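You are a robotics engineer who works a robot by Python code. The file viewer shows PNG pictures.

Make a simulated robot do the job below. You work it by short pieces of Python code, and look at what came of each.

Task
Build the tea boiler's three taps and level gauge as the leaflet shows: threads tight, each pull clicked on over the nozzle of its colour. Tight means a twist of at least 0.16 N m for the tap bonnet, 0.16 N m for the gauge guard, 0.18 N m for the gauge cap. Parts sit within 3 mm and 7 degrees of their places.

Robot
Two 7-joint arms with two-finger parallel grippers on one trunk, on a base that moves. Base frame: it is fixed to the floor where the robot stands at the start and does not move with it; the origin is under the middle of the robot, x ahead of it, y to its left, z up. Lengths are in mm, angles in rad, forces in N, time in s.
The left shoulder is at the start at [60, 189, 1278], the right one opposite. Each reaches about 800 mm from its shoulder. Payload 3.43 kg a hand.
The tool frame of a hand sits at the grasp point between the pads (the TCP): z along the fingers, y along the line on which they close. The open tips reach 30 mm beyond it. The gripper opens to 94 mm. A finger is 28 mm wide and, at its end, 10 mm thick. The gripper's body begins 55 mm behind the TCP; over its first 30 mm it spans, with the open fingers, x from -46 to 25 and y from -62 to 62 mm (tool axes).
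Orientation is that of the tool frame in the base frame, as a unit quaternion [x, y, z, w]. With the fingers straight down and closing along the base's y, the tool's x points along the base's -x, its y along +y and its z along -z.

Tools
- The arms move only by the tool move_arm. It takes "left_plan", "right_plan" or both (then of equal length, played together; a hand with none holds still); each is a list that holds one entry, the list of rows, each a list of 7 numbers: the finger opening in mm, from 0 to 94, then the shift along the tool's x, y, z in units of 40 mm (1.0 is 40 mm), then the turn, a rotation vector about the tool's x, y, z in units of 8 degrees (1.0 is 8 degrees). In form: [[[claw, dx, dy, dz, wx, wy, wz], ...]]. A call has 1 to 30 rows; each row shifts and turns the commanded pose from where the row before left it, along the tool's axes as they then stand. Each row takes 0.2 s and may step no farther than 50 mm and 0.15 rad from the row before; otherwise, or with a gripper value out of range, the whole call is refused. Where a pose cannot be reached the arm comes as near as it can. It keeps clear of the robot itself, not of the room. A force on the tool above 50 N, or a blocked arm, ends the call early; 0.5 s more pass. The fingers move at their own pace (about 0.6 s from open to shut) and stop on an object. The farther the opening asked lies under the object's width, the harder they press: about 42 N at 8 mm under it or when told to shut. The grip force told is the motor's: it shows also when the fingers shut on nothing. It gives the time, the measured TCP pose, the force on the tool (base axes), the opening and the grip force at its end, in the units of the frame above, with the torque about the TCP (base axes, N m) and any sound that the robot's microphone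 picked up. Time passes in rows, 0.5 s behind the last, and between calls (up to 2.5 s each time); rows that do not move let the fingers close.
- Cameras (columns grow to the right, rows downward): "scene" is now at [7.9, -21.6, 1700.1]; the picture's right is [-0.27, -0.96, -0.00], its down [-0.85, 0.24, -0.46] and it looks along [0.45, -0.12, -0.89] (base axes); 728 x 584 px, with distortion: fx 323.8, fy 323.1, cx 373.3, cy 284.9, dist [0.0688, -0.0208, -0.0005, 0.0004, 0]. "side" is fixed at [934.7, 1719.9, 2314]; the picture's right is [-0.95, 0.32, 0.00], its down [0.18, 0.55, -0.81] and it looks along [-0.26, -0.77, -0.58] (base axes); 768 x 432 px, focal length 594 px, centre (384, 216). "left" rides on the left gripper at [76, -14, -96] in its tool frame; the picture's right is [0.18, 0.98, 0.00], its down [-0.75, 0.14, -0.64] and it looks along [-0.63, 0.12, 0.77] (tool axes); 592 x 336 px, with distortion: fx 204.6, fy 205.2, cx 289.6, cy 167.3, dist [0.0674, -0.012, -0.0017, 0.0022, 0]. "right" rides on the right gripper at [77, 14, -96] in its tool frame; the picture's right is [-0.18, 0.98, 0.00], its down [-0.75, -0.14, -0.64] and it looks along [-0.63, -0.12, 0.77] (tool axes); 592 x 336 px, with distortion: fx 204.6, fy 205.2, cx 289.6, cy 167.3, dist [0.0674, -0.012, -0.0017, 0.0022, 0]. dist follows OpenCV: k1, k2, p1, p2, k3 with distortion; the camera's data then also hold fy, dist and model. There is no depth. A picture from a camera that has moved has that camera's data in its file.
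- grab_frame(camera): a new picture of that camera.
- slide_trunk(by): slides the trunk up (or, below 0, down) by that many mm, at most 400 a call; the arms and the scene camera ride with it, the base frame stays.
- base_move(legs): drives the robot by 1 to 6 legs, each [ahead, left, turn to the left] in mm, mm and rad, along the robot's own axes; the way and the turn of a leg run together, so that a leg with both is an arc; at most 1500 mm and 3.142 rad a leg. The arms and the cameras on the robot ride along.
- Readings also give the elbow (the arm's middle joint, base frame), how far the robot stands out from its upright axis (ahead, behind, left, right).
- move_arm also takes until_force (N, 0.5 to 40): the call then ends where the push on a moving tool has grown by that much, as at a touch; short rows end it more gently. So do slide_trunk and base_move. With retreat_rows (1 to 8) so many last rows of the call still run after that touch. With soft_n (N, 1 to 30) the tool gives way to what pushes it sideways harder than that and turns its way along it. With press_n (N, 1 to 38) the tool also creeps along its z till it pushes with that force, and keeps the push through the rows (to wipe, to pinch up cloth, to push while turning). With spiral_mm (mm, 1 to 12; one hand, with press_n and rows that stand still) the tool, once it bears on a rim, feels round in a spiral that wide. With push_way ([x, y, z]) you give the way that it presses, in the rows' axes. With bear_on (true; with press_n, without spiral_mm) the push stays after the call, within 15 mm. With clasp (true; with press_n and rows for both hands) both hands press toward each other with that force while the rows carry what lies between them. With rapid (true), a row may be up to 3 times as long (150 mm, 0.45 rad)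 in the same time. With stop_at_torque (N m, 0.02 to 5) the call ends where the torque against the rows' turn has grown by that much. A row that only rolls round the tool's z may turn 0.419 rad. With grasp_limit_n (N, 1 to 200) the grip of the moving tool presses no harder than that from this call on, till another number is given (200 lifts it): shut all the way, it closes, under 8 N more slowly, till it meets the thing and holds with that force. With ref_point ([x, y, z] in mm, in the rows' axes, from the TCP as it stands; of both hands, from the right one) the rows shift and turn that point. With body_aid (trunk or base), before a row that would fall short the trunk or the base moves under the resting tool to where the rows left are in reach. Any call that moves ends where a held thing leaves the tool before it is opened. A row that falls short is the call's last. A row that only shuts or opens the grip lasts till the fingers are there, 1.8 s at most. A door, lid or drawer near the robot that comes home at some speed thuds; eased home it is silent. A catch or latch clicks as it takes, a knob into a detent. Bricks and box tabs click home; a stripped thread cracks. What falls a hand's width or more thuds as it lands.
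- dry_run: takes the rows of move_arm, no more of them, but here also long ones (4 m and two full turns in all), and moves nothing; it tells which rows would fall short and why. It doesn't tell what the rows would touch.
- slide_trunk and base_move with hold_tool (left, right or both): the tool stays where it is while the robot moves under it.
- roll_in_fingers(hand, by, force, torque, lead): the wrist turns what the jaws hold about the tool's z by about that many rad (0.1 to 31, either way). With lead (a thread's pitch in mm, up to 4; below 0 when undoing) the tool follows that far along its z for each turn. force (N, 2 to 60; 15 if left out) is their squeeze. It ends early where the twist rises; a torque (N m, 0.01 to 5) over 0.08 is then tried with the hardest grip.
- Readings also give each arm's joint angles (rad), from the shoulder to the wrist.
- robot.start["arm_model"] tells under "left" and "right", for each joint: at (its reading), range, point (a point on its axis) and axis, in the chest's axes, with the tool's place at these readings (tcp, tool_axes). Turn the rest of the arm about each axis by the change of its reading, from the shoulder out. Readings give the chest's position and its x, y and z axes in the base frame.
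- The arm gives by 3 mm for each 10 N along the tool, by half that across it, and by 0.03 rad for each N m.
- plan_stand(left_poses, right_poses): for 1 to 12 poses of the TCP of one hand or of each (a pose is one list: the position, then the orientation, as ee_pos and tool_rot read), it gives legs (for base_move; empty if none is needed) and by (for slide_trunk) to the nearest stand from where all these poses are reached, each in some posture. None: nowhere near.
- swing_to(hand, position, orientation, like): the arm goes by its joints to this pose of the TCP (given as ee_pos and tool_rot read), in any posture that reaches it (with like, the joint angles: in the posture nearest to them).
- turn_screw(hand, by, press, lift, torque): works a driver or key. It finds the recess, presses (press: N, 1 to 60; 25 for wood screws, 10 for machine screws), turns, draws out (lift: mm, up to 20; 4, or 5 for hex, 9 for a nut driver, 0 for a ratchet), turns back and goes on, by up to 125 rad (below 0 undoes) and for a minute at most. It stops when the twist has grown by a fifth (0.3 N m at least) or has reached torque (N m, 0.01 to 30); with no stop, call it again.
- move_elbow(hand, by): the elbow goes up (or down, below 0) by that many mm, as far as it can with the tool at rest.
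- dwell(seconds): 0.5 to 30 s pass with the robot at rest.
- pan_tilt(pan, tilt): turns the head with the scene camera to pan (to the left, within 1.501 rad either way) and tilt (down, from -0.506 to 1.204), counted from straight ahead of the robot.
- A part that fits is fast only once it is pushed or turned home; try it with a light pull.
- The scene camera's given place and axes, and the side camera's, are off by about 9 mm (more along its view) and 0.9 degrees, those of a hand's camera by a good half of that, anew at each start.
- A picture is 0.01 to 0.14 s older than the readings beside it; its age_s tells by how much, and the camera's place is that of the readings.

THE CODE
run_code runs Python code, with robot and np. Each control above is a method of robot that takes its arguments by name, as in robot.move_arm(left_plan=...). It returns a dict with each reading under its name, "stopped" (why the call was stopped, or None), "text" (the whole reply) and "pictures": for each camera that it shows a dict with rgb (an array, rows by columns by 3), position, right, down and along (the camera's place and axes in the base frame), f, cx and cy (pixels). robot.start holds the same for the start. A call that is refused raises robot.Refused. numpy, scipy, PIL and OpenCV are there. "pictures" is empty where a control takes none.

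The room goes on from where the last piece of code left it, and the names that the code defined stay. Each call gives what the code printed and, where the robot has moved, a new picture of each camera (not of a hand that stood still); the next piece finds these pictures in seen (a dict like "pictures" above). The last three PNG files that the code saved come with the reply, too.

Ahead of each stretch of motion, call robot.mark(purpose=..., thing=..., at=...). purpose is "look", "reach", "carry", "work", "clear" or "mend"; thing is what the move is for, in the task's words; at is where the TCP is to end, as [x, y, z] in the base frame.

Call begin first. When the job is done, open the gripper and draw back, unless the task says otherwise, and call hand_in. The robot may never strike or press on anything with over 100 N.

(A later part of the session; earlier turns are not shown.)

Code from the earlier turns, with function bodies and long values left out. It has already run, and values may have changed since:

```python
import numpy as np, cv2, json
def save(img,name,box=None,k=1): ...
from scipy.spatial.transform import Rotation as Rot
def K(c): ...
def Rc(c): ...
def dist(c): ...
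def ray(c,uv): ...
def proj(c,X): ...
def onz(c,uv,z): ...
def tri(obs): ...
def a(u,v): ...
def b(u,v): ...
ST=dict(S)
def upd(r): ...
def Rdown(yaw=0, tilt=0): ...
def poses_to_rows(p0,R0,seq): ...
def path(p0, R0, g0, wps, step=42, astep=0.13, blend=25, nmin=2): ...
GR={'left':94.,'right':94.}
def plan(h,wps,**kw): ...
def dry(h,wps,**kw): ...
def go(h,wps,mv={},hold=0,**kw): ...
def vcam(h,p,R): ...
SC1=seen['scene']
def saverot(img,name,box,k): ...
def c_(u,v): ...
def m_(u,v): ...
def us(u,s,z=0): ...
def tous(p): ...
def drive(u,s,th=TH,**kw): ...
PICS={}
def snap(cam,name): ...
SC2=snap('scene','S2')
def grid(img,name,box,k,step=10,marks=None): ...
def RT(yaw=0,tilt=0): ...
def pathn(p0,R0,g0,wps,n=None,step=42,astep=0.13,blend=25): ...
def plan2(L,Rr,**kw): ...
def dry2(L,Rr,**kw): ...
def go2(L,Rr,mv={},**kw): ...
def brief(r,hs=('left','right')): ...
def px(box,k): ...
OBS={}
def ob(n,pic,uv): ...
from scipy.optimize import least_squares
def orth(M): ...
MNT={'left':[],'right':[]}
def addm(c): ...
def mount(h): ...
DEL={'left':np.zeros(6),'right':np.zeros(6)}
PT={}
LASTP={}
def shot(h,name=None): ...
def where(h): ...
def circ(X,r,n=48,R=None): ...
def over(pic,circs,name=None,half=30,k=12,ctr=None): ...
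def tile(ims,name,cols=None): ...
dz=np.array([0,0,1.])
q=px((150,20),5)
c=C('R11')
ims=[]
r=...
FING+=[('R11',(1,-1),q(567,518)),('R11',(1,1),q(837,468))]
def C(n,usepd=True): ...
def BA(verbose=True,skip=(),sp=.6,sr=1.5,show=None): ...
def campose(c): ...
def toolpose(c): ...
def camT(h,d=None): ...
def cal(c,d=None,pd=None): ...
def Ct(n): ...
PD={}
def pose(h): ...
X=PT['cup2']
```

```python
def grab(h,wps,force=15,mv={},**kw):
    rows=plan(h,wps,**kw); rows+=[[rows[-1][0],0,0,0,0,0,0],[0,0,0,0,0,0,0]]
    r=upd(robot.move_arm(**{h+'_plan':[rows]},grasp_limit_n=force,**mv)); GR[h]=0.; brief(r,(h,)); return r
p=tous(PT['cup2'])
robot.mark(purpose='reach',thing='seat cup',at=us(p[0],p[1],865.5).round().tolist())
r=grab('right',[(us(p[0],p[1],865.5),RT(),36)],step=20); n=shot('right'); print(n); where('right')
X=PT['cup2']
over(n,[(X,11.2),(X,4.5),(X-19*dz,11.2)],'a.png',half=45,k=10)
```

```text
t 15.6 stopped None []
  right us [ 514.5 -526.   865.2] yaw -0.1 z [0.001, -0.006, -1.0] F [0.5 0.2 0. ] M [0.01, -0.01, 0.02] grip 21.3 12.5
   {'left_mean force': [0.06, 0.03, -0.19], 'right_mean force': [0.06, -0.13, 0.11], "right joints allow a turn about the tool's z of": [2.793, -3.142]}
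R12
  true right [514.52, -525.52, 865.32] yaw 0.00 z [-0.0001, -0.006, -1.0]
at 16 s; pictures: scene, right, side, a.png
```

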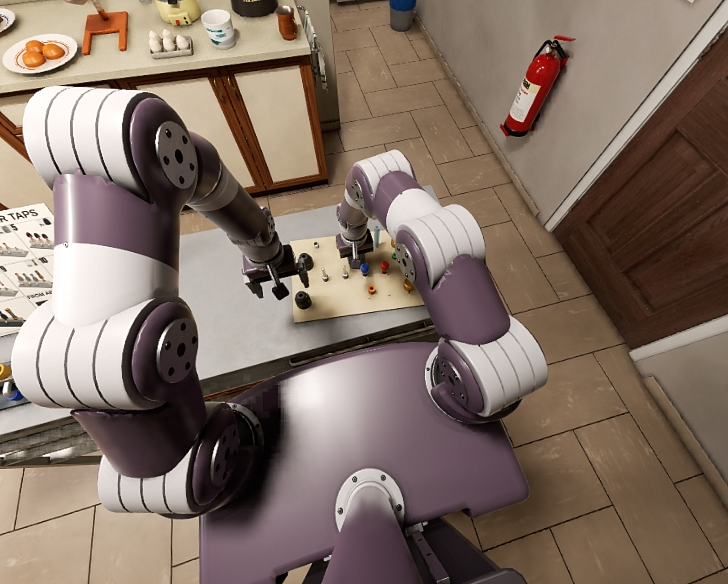

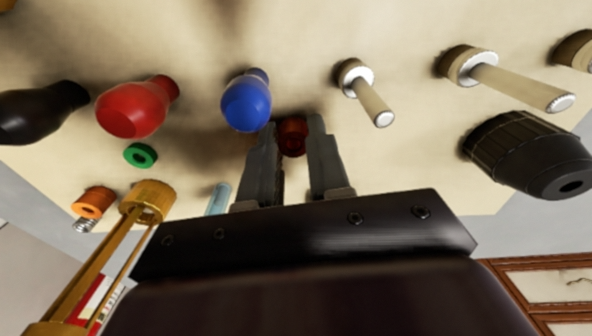

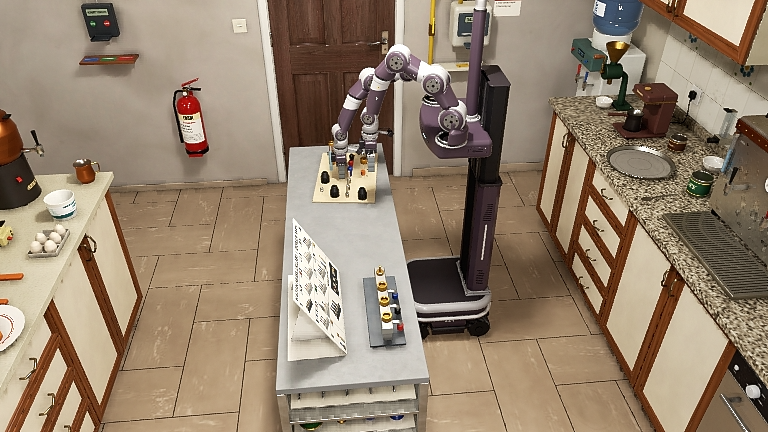

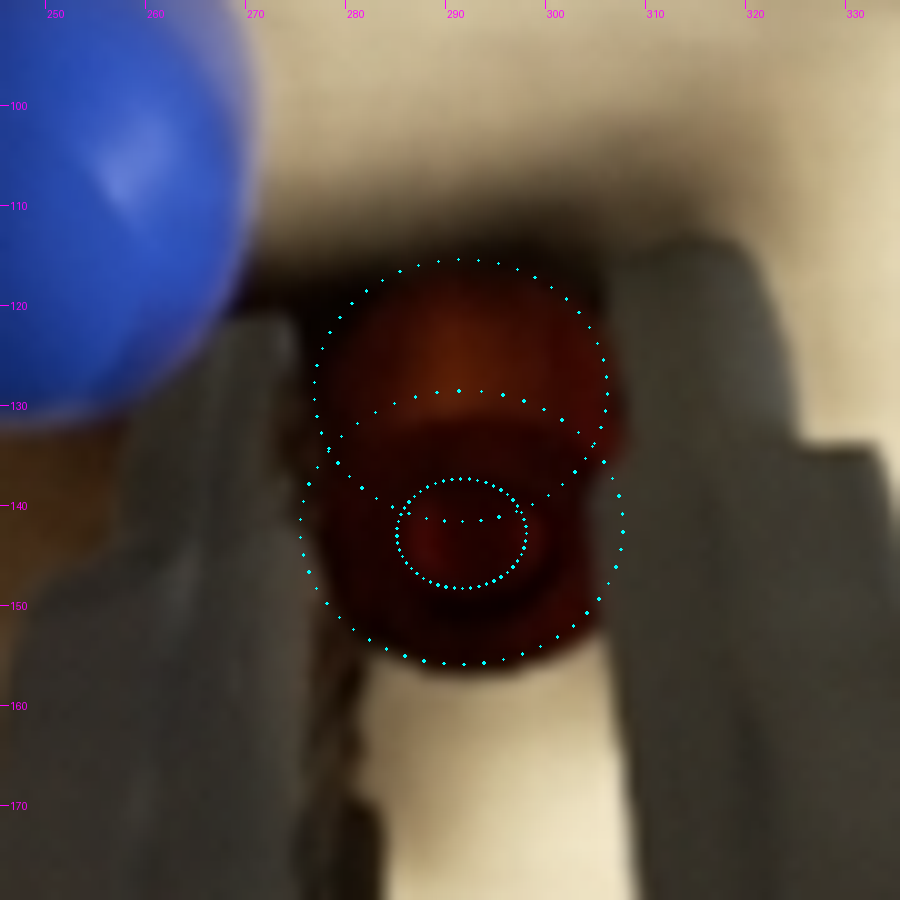

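```python
from scipy.ndimage import map_coordinates, gaussian_filter
from scipy.optimize import minimize
def gradimg(pic):
    c=PICS[pic]
    if '_g' not in c:
        im=np.sqrt(c['rgb'].astype(np.float32)+4)*16
        c['_g']=(np.stack([gaussian_filter(im[...,k],.7,order=(0,1)) for k in range(3)]),np.stack([gaussian_filter(im[...,k],.7,order=(1,0)) for k in range(3)]))
    return c['_g']
def escore(pic,uv,nrm,sign=0):
    gx,gy=gradimg(pic); co=[uv[:,1],uv[:,0]]
    g=np.stack([map_coordinates(gx[k],co,order=1,mode='constant')*nrm[:,0]+map_coordinates(gy[k],co,order=1,mode='constant')*nrm[:,1] for k in range(3)])
    m=np.sqrt((g**2).sum(0))
    if sign: m=m*(np.sign(g.sum(0))==sign)
    return np.sqrt(m+1).mean()
def ringpts(c,X,r,R=None,arc=None,n=60):
    a=proj(c,circ(X,r,n,R)); b=proj(c,circ(X,r+.2,n,R)); t=np.roll(a,-1,0)-np.roll(a,1,0); nr=np.c_[t[:,1],-t[:,0]]; nr/=np.linalg.norm(nr,axis=1)[:,None]
    nr*=np.sign(((b-a)*nr).sum(1))[:,None]
    if arc is not None: k=arc(a,nr); a,nr=a[k],nr[k]
    return a,nr
def efit(pic,X,rs,rng=3,sign=None,c=None,R=None,arc=None,freer=False):
    c=C(pic) if c is None else c; rs=np.atleast_1d(rs); sign=[0]*len(rs) if sign is None else np.atleast_1d(sign)
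    rp=[ringpts(c,X,r,R,arc) for r in rs]
    f=lambda d: -sum(escore(pic,a+d[:2],nr,s) for (a,nr),s in zip(rp,sign))
    g=np.arange(-rng,rng+.01,.5); best=min(((f(np.array([x,y])),x,y) for x in g for y in g))
    d=np.array(best[1:]); rr=rs
    if freer:
        f2=lambda d: -sum(escore(pic,*(lambda a,nr:(a+d[:2],nr))(*ringpts(c,X,r+dr,R,arc)),s) for r,dr,s in zip(rs,d[2:],sign))
        x0=np.r_[d,0*rs]; s=minimize(f2,x0,method='Nelder-Mead',options=dict(xatol=.01,fatol=1e-4,initial_simplex=np.vstack([x0,x0+.3*np.eye(len(x0))]))); d=s.x[:2]; rr=rs+s.x[2:]
    else:
        s=minimize(f,d,method='Nelder-Mead',options=dict(xatol=.01,fatol=1e-4,initial_simplex=np.vstack([d,d+.3*np.eye(2)]))); d=s.x
    uv=proj(c,X)[0]+d; ms=[ringpts(c,X,r,R,arc)[0]+d for r in rr]; m=np.concatenate(ms); half=int(max(np.ptp(m,axis=0))/2+6); x,y=int(uv[0]),int(uv[1])
    im=grid(c['rgb'],None,(x-half,y-half,x+half,y+half),260/(2*half),1000,ms)
    return uv,d,rr,im
FE={'stem1':([3.2],[-1]),'stem2':([3.2],[-1]),'stem3':([3.2],[-1]),'bon1':([4.2],[1]),'bon2':([4.2],[1]),'bon3':([4.2],[1]),'cup1':([11],[0]),'cup2':([11],[0]),'cup3':([11],[0]),'green':([9.5,4],[0,0]),'yellow':([10],[0]),'cap':([15],[0])}
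from PIL import ImageDraw
def autob(items,name='a.png',store=True,freer=True,rng=3):
    ims=[]
    for pic,n in items:
        uv,d,rr,im=efit(pic,PT[n],FE[n][0],sign=FE[n][1],freer=freer,rng=rng); ImageDraw.Draw(im).text((3,3),pic+' '+n,fill=(255,0,255)); ims.append(im)
        print(pic,n,np.round(uv,2).tolist(),'shift',np.round(d,2).tolist(),'r',np.round(rr,2).tolist(),'old',np.round(OBS.get(n,{}).get(pic,uv)-uv,2).tolist())
        if store: ob(n,pic,uv)
    tile(ims,name,min(6,len(ims)))
autob([('R12',n) for n in('stem1','stem2','green','cup3','bon2')]+[('R11',n) for n in('stem1','stem2','green','cup3','bon2','yellow','cup2')]+[('R4',n) for n in('stem1','stem2','stem3','green','cup3','bon2','yellow','cup2','cup1')]+[('R3',n) for n in('stem1','green','cup3','yellow','cup1','bon2')]+[('L3',n) for n in('cup1','cup2','cup3','green','stem1','stem3','bon2')],store=False)
```

```text
R12 stem1 [384.05, 118.65] shift [3.08, 0.18] r [2.99] old [0.0, 0.0]
R12 stem2 [561.7, 102.67] shift [2.91, -0.3] r [3.0] old [0.0, 0.0]
R12 green [138.34, 157.93] shift [0.74, 1.2] r [10.39, 4.29] old [0.0, 0.0]
R12 cup3 [86.56, 210.46] shift [1.22, 1.51] r [11.04] old [0.0, 0.0]
R12 bon2 [570.47, 186.17] shift [1.79, -0.31] r [4.12] old [0.0, 0.0]
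R11 stem1 [355.43, 77.21] shift [0.11, -0.04] r [2.98] old [0.27, -0.11]
R11 stem2 [474.5, 63.41] shift [0.75, -0.08] r [2.95] old [-0.1, -0.11]
R11 green [161.63, 127.62] shift [-0.69, 0.9] r [10.29, 4.43] old [1.07, -1.12]
R11 cup3 [116.32, 174.31] shift [-0.38, 1.05] r [10.94] old [0.58, -1.01]
R11 bon2 [502.35, 138.08] shift [0.35, -0.12] r [4.19] old [-0.05, 0.02]
R11 yellow [21.87, 79.01] shift [1.95, 1.26] r [10.28] old [-1.87, -1.01]
R11 cup2 [290.78, 111.93] shift [-0.09, 0.62] r [11.02] old [0.32, -0.43]
R4 stem1 [352.49, 97.51] shift [0.29, -0.05] r [2.55] old [-0.33, 0.16]
R4 stem2 [417.16, 91.35] shift [0.35, 0.22] r [2.55] old [-0.16, -0.19]
R4 stem3 [488.16, 83.84] shift [0.4, -0.13] r [2.82] old [0.0, -0.34]
R4 green [221.5, 126.79] shift [-0.04, 0.73] r [10.3, 4.11] old [0.17, -0.62]
R4 cup3 [187.45, 158.7] shift [-0.01, 0.34] r [10.45] old [0.05, -0.36]
R4 bon2 [444.67, 133.4] shift [0.33, 0.2] r [3.64] old [-0.0, -0.07]
R4 yellow [144.36, 96.15] shift [0.79, 0.36] r [9.83] old [-0.36, -0.48]
R4 cup2 [310.5, 115.6] shift [0.13, 0.05] r [10.94] old [0.17, -0.1]
R4 cup1 [275.56, 22.29] shift [0.26, -0.82] r [11.36] old [-0.22, 0.54]
R3 stem1 [451.09, 109.48] shift [0.87, 0.19] r [2.2] old [-0.59, -0.73]
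R3 green [319.85, 132.06] shift [0.4, 0.74] r [9.89, 4.1] old [-0.35, -0.81]
R3 cup3 [286.92, 156.15] shift [-0.88, -1.19] r [7.34] old [1.08, 1.35]
R3 yellow [271.94, 110.0] shift [0.16, 0.03] r [9.76] old [-0.19, -0.25]
R3 cup1 [392.76, 56.51] shift [0.46, 0.57] r [10.92] old [-0.26, -0.51]
R3 bon2 [514.71, 135.56] shift [0.58, 0.1] r [3.27] old [-0.11, -0.36]
L3 cup1 [111.53, 51.08] shift [-0.15, 0.94] r [10.85] old [0.22, -0.83]
L3 cup2 [151.82, 126.3] shift [-0.48, 0.45] r [10.79] old [0.43, -1.05]
L3 cup3 [16.38, 123.57] shift [-0.82, 0.96] r [10.97] old [0.87, -1.07]
L3 green [63.99, 106.61] shift [-0.52, 1.04] r [10.33, 3.76] old [0.26, -0.86]
L3 stem1 [166.45, 125.98] shift [1.0, -0.09] r [1.89] old [-0.95, 0.52]
L3 stem3 [252.81, 148.73] shift [-0.19, 0.49] r [3.36] old [0.19, -0.48]
L3 bon2 [242.92, 169.89] shift [0.17, -0.06] r [3.48] old [-0.17, -0.14]
at 16 s; pictures: a.png
```

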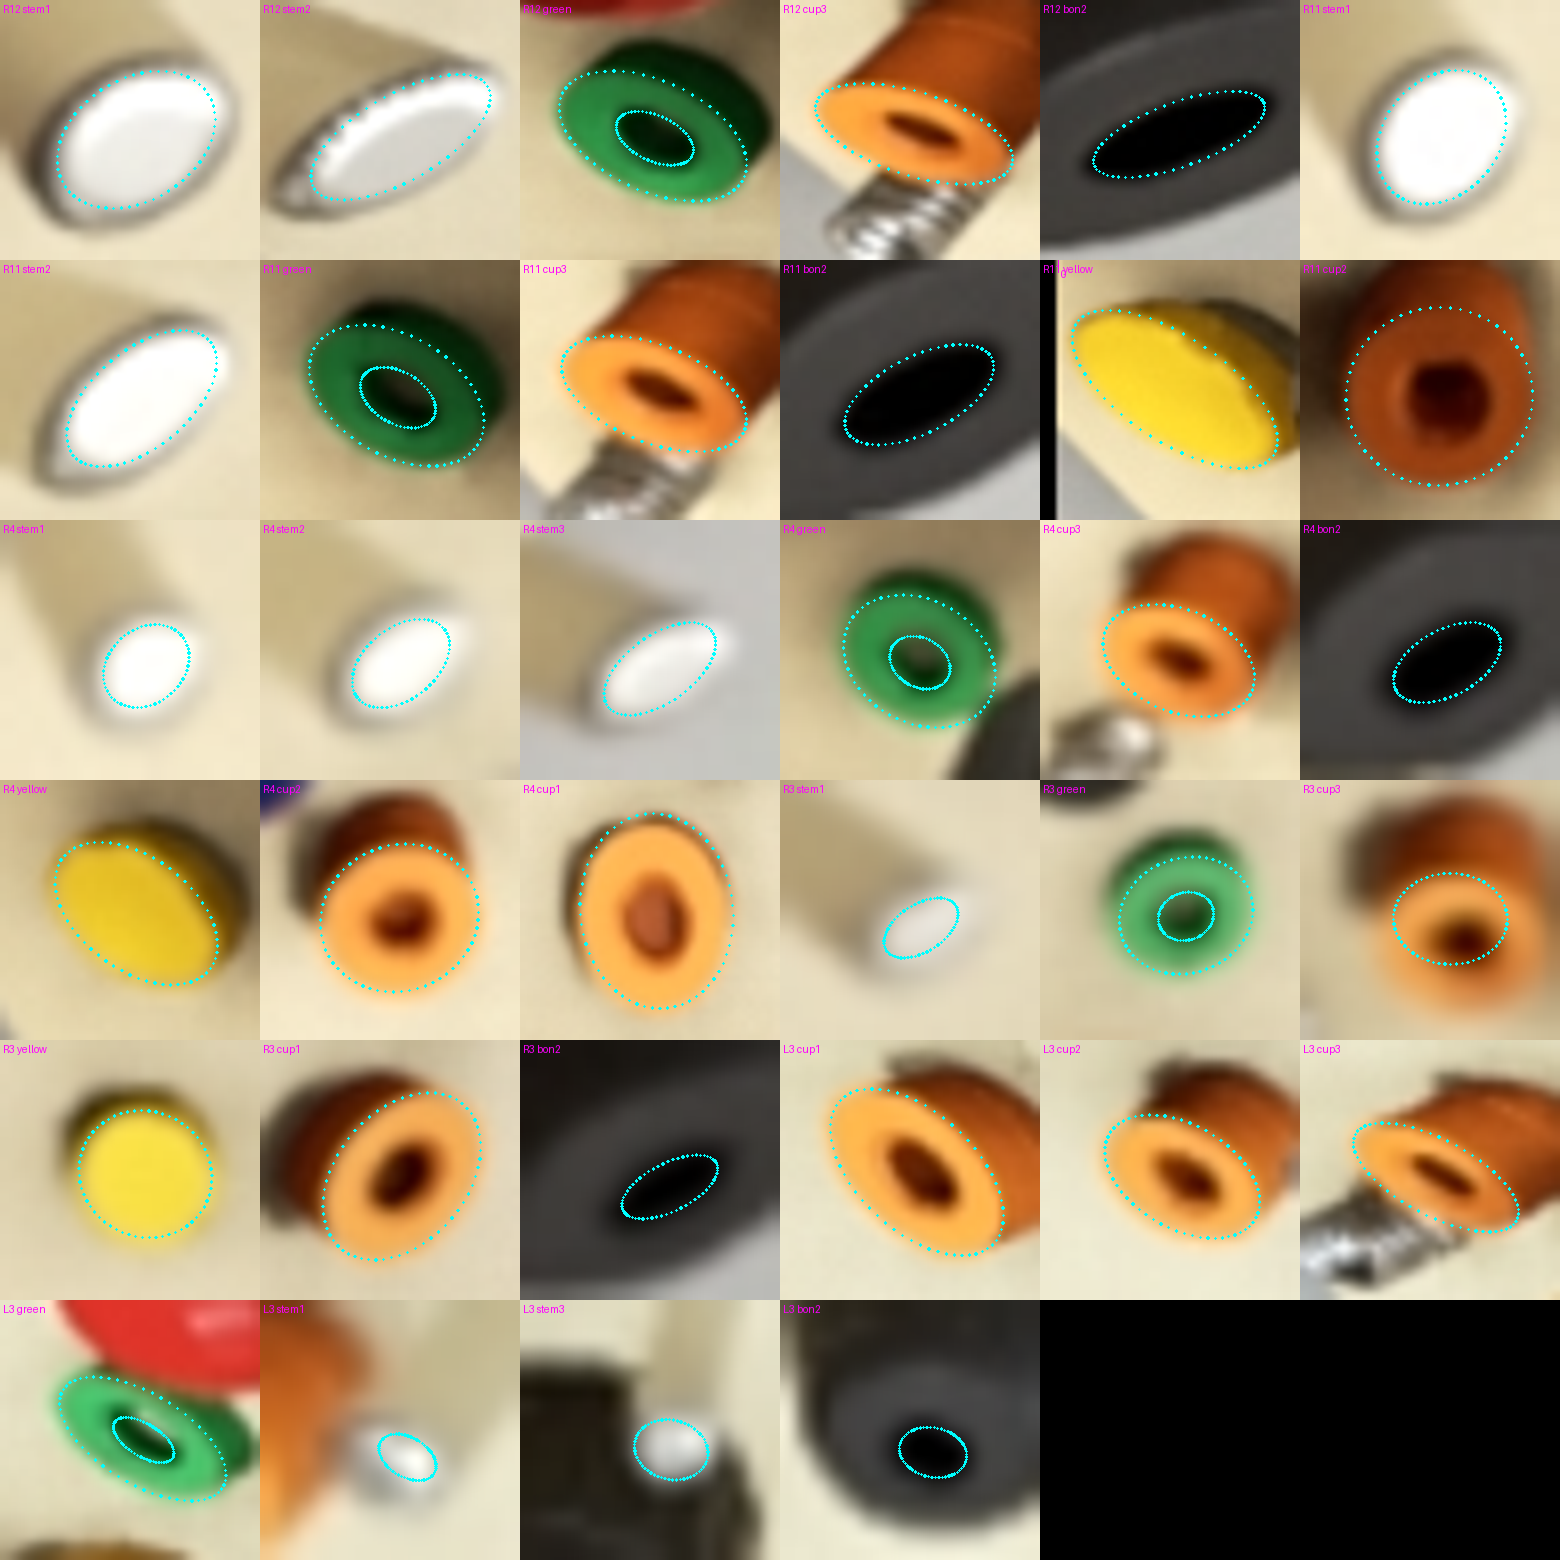

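```python
import io,contextlib
def quiet(f,*a,**k):
    with contextlib.redirect_stdout(io.StringIO()): return f(*a,**k)
quiet(autob,[('R12',n) for n in('stem1','stem2','green','cup3','bon2')]+[('R11',n) for n in('stem1','stem2','green','cup3','bon2','yellow','cup2')]+[('R4',n) for n in('stem1','stem2','stem3','green','cup3','bon2','yellow','cup2','cup1')]+[('R3',n) for n in('green','yellow','cup1','bon2')]+[('L3',n) for n in('cup1','cup2','cup3','green','stem3','bon2')],name='/tmp/x.png')
BA(sp=.5,sr=1.2,show=('cup1','cup2','stem1','peg1','matFR','matFL'))
p=tous(pose('right')[0])
Rr=[(us(p[0],p[1],990),RT(),0),(us(470,-600,1040),RT(),0),(us(390,-760,1040),RT(),0)]
L=[(us(392,-335,1038),RT(),94),(us(400,-455,1000),RT(),60)]
d=dry2(L,Rr)
if 'every row' in d['text']:
    robot.mark(purpose='carry',thing='seat cup',at=Rr[-1][0].round().tolist())
    r=go2(L,Rr); nl=shot('left'); nr=shot('right'); print(nl,nr)
    autob([(nl,n) for n in('cup1','green','cup3','yellow','stem1','stem2','stem3','bon2')],store=False)
```

```text
cost 30.836553893513685
L [-3.4  3.8 -8.2  0.1 14.1 -2.9] [0.6 0.8 1.6 3.4 2.8 2.4]
R [-2.8  1.8 -1.3 -0.1  0.1  6.8] [0.4 0.7 1.6 3.  2.4 2.2]
w,dy,dz [13.1  0.4  0.4]
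R3 pd [-0.3  0.1  0.3] [ 0.1  0.6 -0.5] | tcp reading - cam [ 0.1 -0.3 -0.1] [0.  0.6 0.1]
L3 pd [-0.  -0.2 -0.1] [0.3 0.1 0.2] | tcp reading - cam [ 0.2 -0.3 -0. ] [-0.6 -0.3 -0.8]
R4 pd [ 0.2 -0.1 -0.1] [-0.9 -0.2  0.5] | tcp reading - cam [ 0.7 -0.4 -0.4] [-1.   0.6  0.3]
R11 pd [ 0.3  0.7 -0.2] [ 0.5 -0.4  0.4] | tcp reading - cam [-0.3  0.7  0.1] [ 0.9 -0.7 -0.3]
R12 pd [-0.1 -0.6  0.1] [ 0.3 -0.1 -0.4] | tcp reading - cam [-0.  -0.5 -0.1] [-0.  -0.8 -1. ]
cup1 [ 414.3 -548.5  846. ] [0.9 0.5 1.7] 4
stem1 [ 483.2 -483.9  887.1] [0.9 0.4 1.7] 6
peg1 [ 396.9 -535.4  828.4] [0.9 0.6 1.8] 2
matFR [ 607.  -779.8  823.1] [1.3 1.3 2. ] 4
matFL [ 658.  -337.9  820.9] [3.2 1.7 2.9] 4
cup2 [ 515.1 -526.5  845.6] [1.  0.6 1.9] 4
rms 0.5744924571617251
[(('R4', 'cup1'), [-0.0, 2.5])]
11 every row is in reach
t 18.9 stopped None []
  left us [ 399.  -456.6 1000.7] yaw 0.3 z [-0.001, 0.008, -1.0] F [-0.   0.6 -0.2] M [-0.0, 0.01, 0.01] grip 60.0 0.1
  right us [ 389.5 -760.7 1039.9] yaw 0.1 z [-0.004, -0.002, -1.0] F [ 0.2  0.6 -0.6] M [-0.03, 0.02, 0.0] grip 21.3 12.7
   {"left joints allow a turn about the tool's z of": [3.491, -2.269], "right joints allow a turn about the tool's z of": [3.316, -2.443]}
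L11 R13
L11 cup1 [210.76, 77.15] shift [-0.14, 0.15] r [10.89] old [0.0, 0.0]
L11 green [142.52, 129.56] shift [-0.21, -0.06] r [10.34, 4.36] old [0.0, 0.0]
L11 cup3 [93.15, 147.25] shift [-0.27, -0.05] r [10.58] old [0.0, 0.0]
L11 yellow [57.68, 77.69] shift [-0.51, -0.12] r [10.29] old [0.0, 0.0]
L11 stem1 [257.38, 152.12] shift [0.92, -0.49] r [1.87] old [0.0, 0.0]
L11 stem2 [300.19, 163.06] shift [0.49, -0.25] r [1.99] old [0.0, 0.0]
L11 stem3 [339.87, 173.04] shift [0.15, -0.34] r [1.87] old [0.0, 0.0]
L11 bon2 [317.83, 192.52] shift [-0.05, -0.39] r [3.56] old [0.0, 0.0]
at 19 s; pictures: scene, right, left, side, x.png, a.png
```

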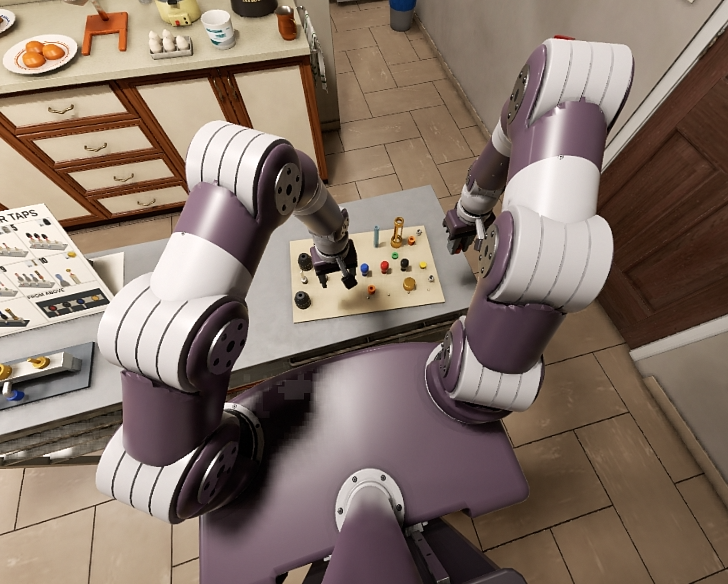

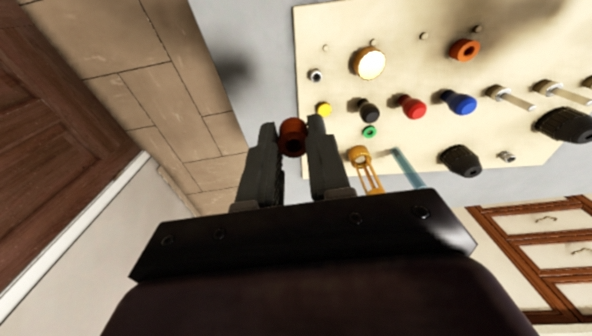

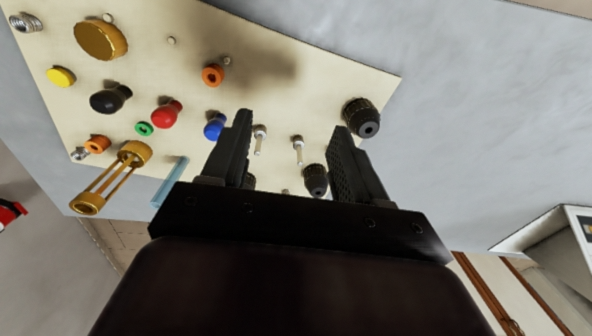

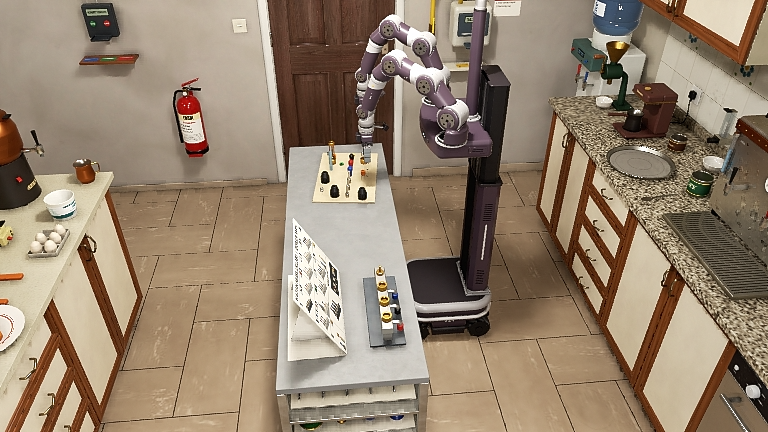

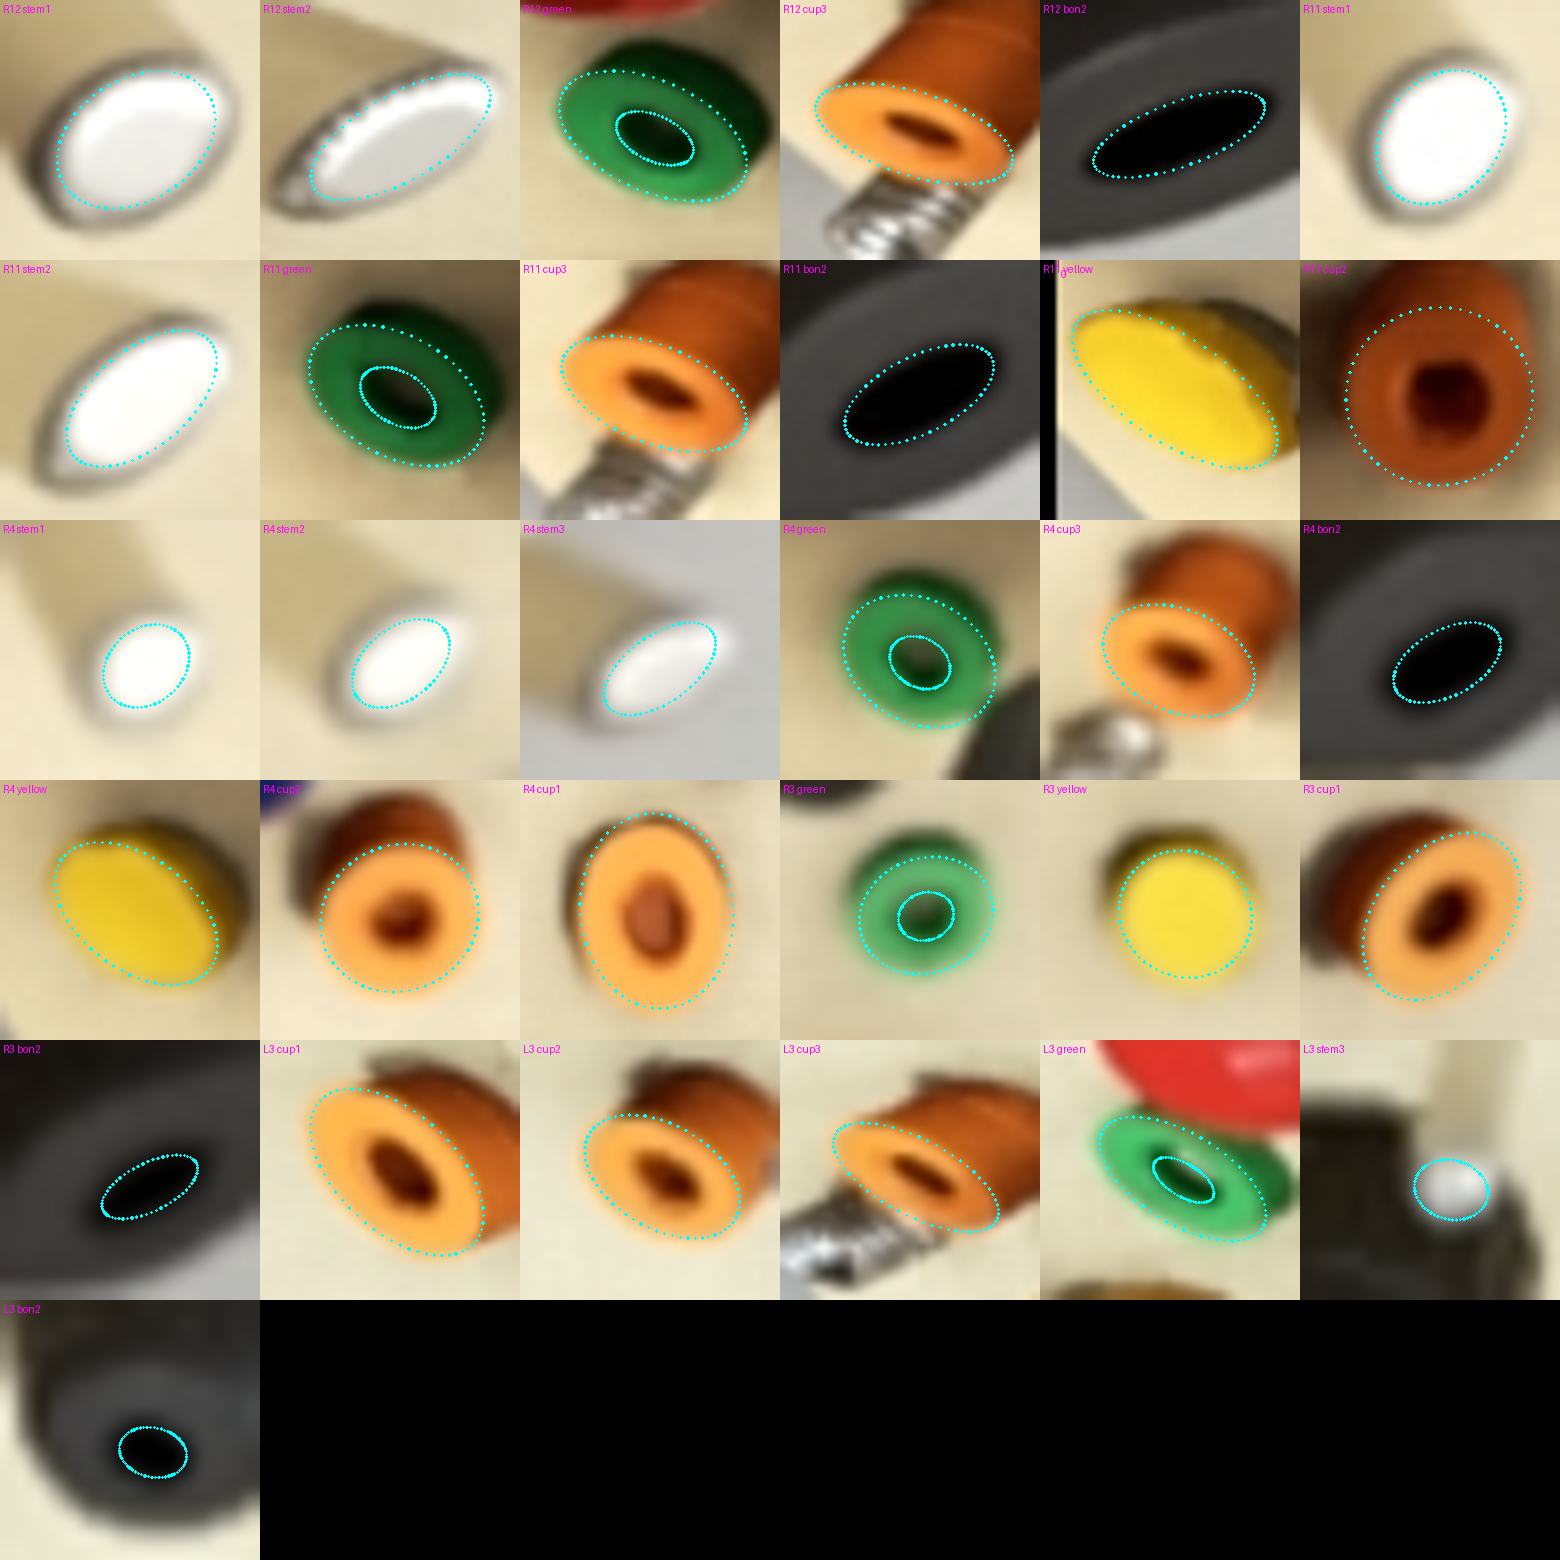

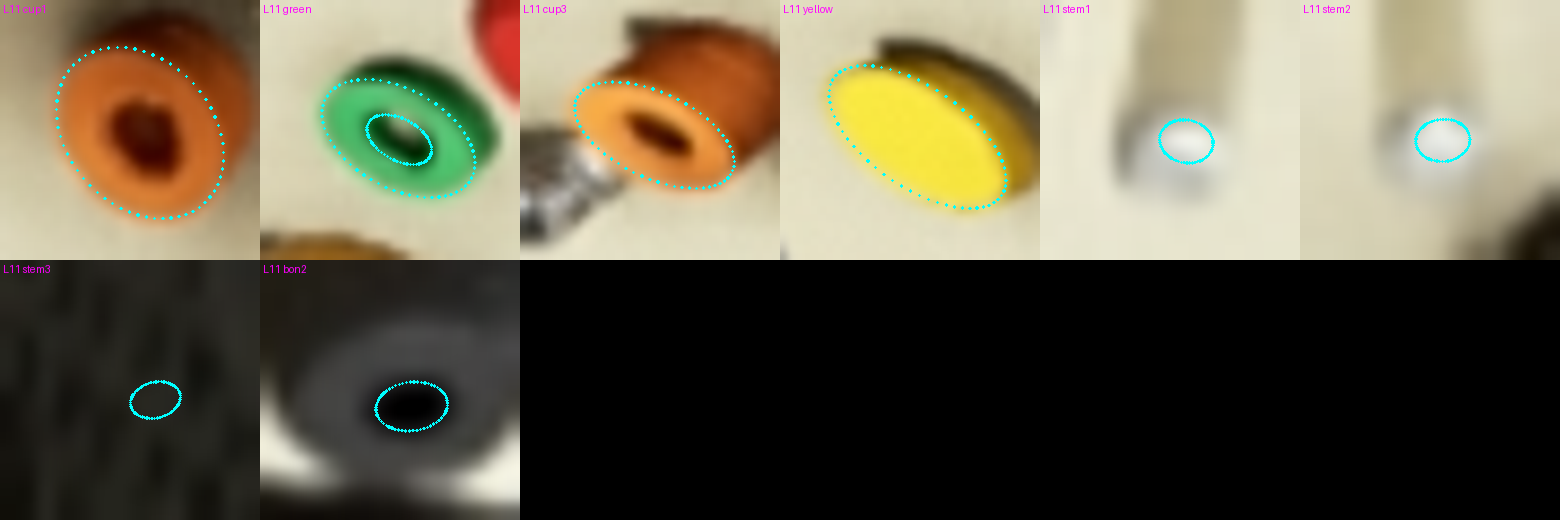

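```python
def autob(items,name='a.png',store=True,freer=True,rng=3):
    ims=[]
    for pic,n in items:
        uv,d,rr,im=efit(pic,PT[n],FE[n][0],sign=FE[n][1],freer=freer,rng=rng); ImageDraw.Draw(im).text((3,3),pic+' '+n,fill=(255,0,255)); ims.append(im.resize((200,200)))
        if name: print(pic,n,'shift',np.round(d,2).tolist(),'r',np.round(rr,2).tolist())
        if store: ob(n,pic,uv)
    if name: tile(ims,name,min(7,len(ims)))
autob([('L11',n) for n in('cup1','green','cup3','yellow','bon2')],name=None)
OBS['cup1'].pop('R4')
PT['bon1']=tri([(C('L3'),OBS['bon1']['L3']),(C('L11'),(369,130))])[0]
autob([('L11','bon1'),('L3','bon1')],name=None)
BA(sp=.5,sr=1.2,verbose=False)
p=tous(PT['cup1']); print(p,tous(PT['bon1']))
robot.mark(purpose='reach',thing='seat cup',at=us(p[0],p[1],866.5).round().tolist())
r=grab('left',[(us(p[0],p[1],925),RT(),38),(us(p[0],p[1],866.5),RT(),38)],step=30,blend=20); n=shot('left'); print(n); where('left')
X=PT['cup1']
over(n,[(X,11.2),(X,4.5),(X-19*dz,11.2)],'a.png',half=45,k=8)
```

```text
[ 414.7 -548.5  845.9] [ 429.4 -349.3  877.5]
t 22.8 stopped None []
  left us [ 413.  -549.8  869. ] yaw -0.5 z [-0.001, -0.008, -1.0] F [0.2 0.4 2.6] M [0.04, 0.01, 0.02] grip 20.5 12.6
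   {'left_mean force': [0.03, 0.39, 1.07], 'right_mean force': [-0.11, 0.08, -0.26], "left joints allow a turn about the tool's z of": [3.665, -2.269]}
L12
  true left [413.82, -549.03, 868.1] yaw -0.46 z [-0.001, -0.0075, -1.0]
at 23 s; pictures: scene, left, side, a.png
```

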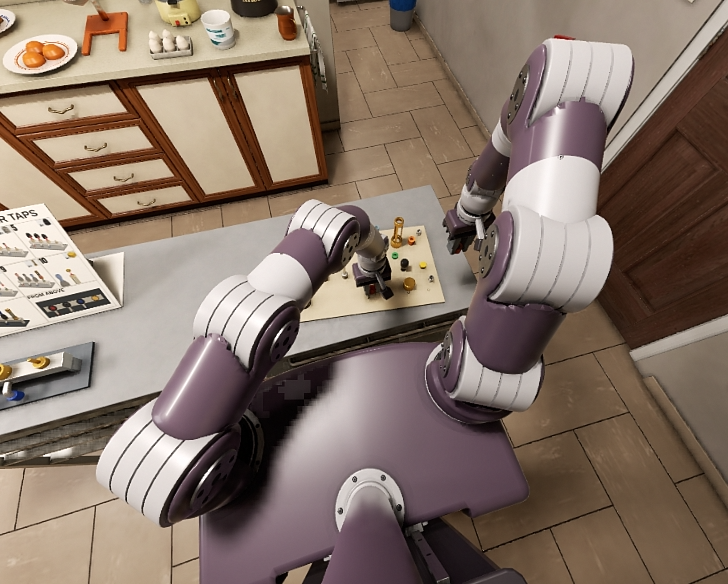

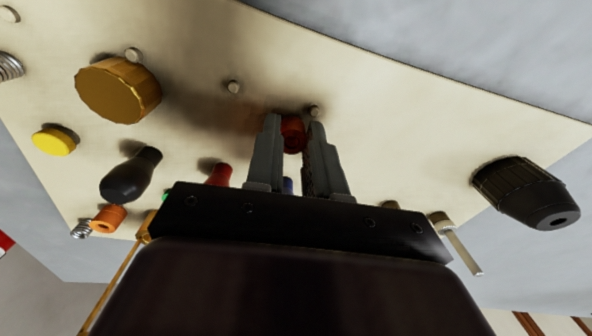

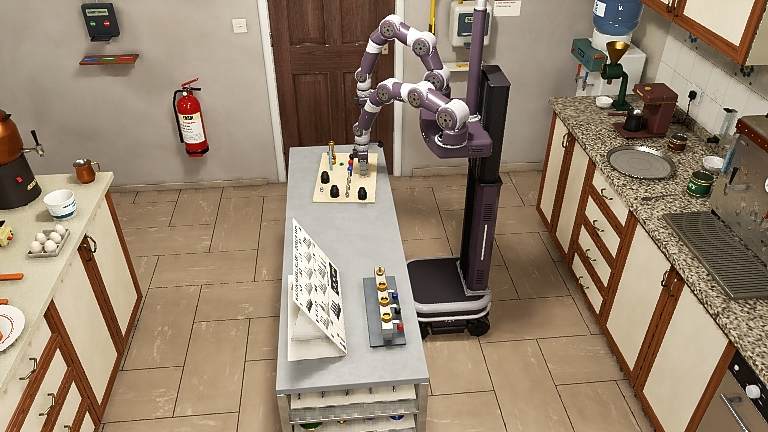

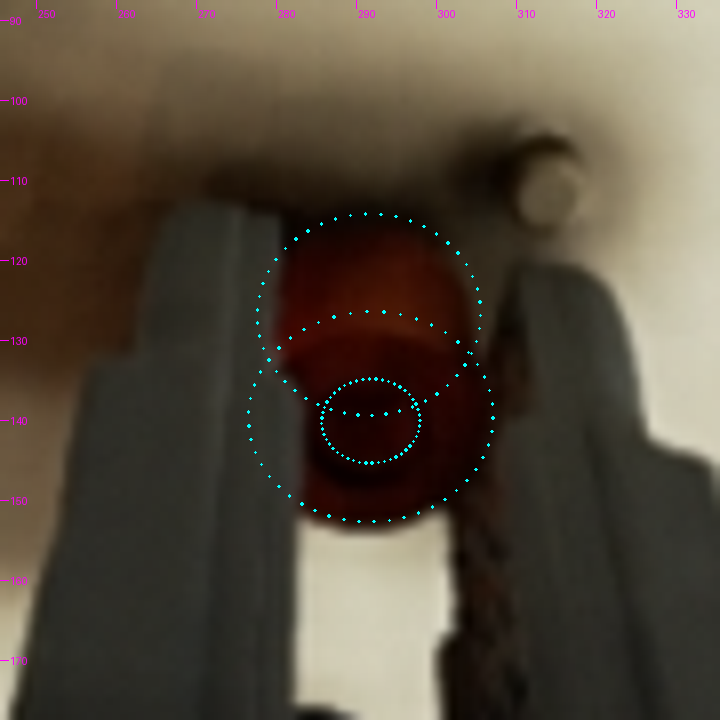

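```python
autob([('L12',n) for n in('cup3','yellow','bon1')],name=None)
ob('peg1','L12',(313.8,111.7))
BA(sp=.5,sr=1.2,verbose=False)
p=tous(pose('left')[0])
robot.mark(purpose='carry',thing='seat cup',at=us(370,-300,1030).round().tolist())
r=go('left',[(us(p[0],p[1],935),RT(),0),(us(385,-450,1010),RT(),0),(us(370,-300,1030),RT(),0)]); n=shot('left'); print(n)
# scene-camera mount error from mat points
def fitscene():
    ns=[n for n in OBS if 'S2' in OBS[n] and n in PT]
    def cs(c,x):
        M=orth(Rc(c)); M2=M@Rot.from_rotvec(x[3:]/1000).as_matrix(); o=dict(c); o.update(position=np.array(c['position'])+M@x[:3],right=M2[:,0],down=M2[:,1],along=M2[:,2]); return o
    f=lambda x: np.r_[((proj(cs(SC2,x),[PT[n] for n in ns])-np.array([OBS[n]['S2'] for n in ns]))/.4).ravel(),x[:3]/7,x[3:]/12]
    s=least_squares(f,np.zeros(6),loss='soft_l1'); print(s.x,np.abs(s.fun[:-6]).mean()); return lambda c: cs(c,s.x)
CS=fitscene()
b6=px((120,150),6); c4=px((250,70),4)
for n_,a_,b_ in (('red',b6(318,868),c4(893,463)),('black',b6(500,858),c4(775,420)),('blue',b6(679,851),c4(648,372))):
    X,e_=tri([(CS(SC1),a_),(C('L0'),b_)]); print(n_,tous(X),e_); PT['s_'+n_]=X; ob('s_'+n_,'L0',b_)
print(tous(onz(CS(SC1),b6(868,850),X[2]-8)))
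for n_ in ('bon3','spr2','spr3','cap'): print(n_,tous(onz(CS(SC2),OBS[n_]['S2'],dict(bon3=877,spr2=843,spr3=843,cap=845)[n_])))
```

```text
t 25.3 stopped None []
  left us [ 368.3 -301.  1031. ] yaw 0.2 z [0.0, 0.0, -1.0] F [0.4 0.4 0. ] M [0.02, 0.01, 0.0] grip 20.5 12.3
   {"left joints allow a turn about the tool's z of": [3.142, -2.793]}
L13
[  2.2   6.8   1.8 -15.6   5.9 -11.4] 0.7246911334597504
red [395.  479.1 909.7] [0.04690411926068004, 0.046904119260599356]
black [395.6 402.7 911.9] [0.17680391169246085, 0.17680391169229023]
blue [395.5 326.5 913.6] [0.032865288234212905, 0.032865288234046164]
[396.7 247.9 905.6]
bon3 [ 594.8 -502.   877. ]
spr2 [ 577.3 -749.8  843. ]
spr3 [ 407.4 -730.8  843. ]
cap [ 405.1 -662.5  845. ]
at 25 s; pictures: scene, left, side
```

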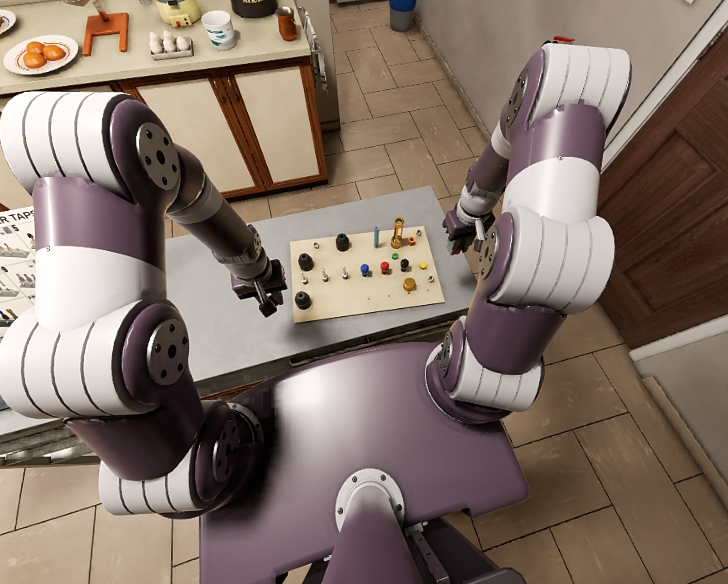

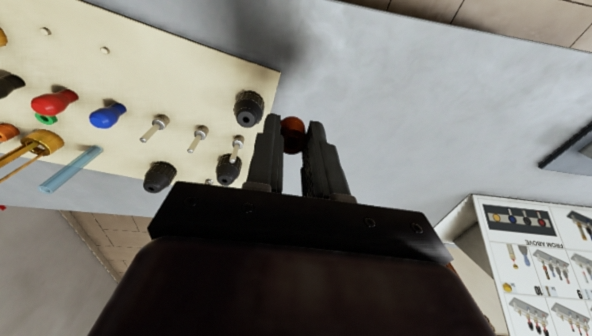

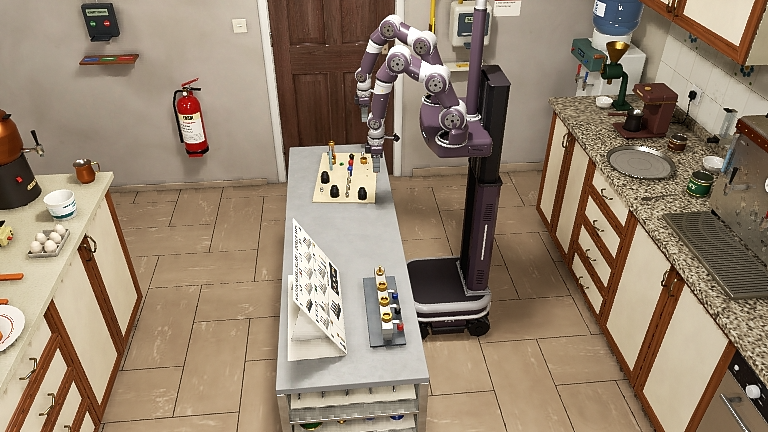

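```python
robot.mark(purpose='carry',thing='seat cups to the tap bodies',at=us(370,410,1030).round().tolist())
r=drive(5,290); nl=shot('left'); nr=shot('right'); print(nl,nr)
c=C(nl); grid(c['rgb'],'a.png',(120,40,440,180),5,10,[proj(c,circ(PT['s_'+k],12)) for k in('red','black','blue')])
```

```text
t 29.0 stopped None []
  left us [ 364.8  411.  1030.4] yaw -0.1 z [0.0, -0.002, -1.0] F [0.4 0.2 0.1] M [0.01, 0.01, -0.02] grip 20.5 12.0
  right us [ 387.2  -49.  1041.6] yaw -0.3 z [-0.002, 0.002, -1.0] F [-0.2 -0.1 -1.4] M [-0.03, 0.02, 0.01] grip 21.3 11.9
base [  0.  293.7   0. ] -13.006141949469688
L14 R14
at 29 s; pictures: scene, right, left, side, a.png
```

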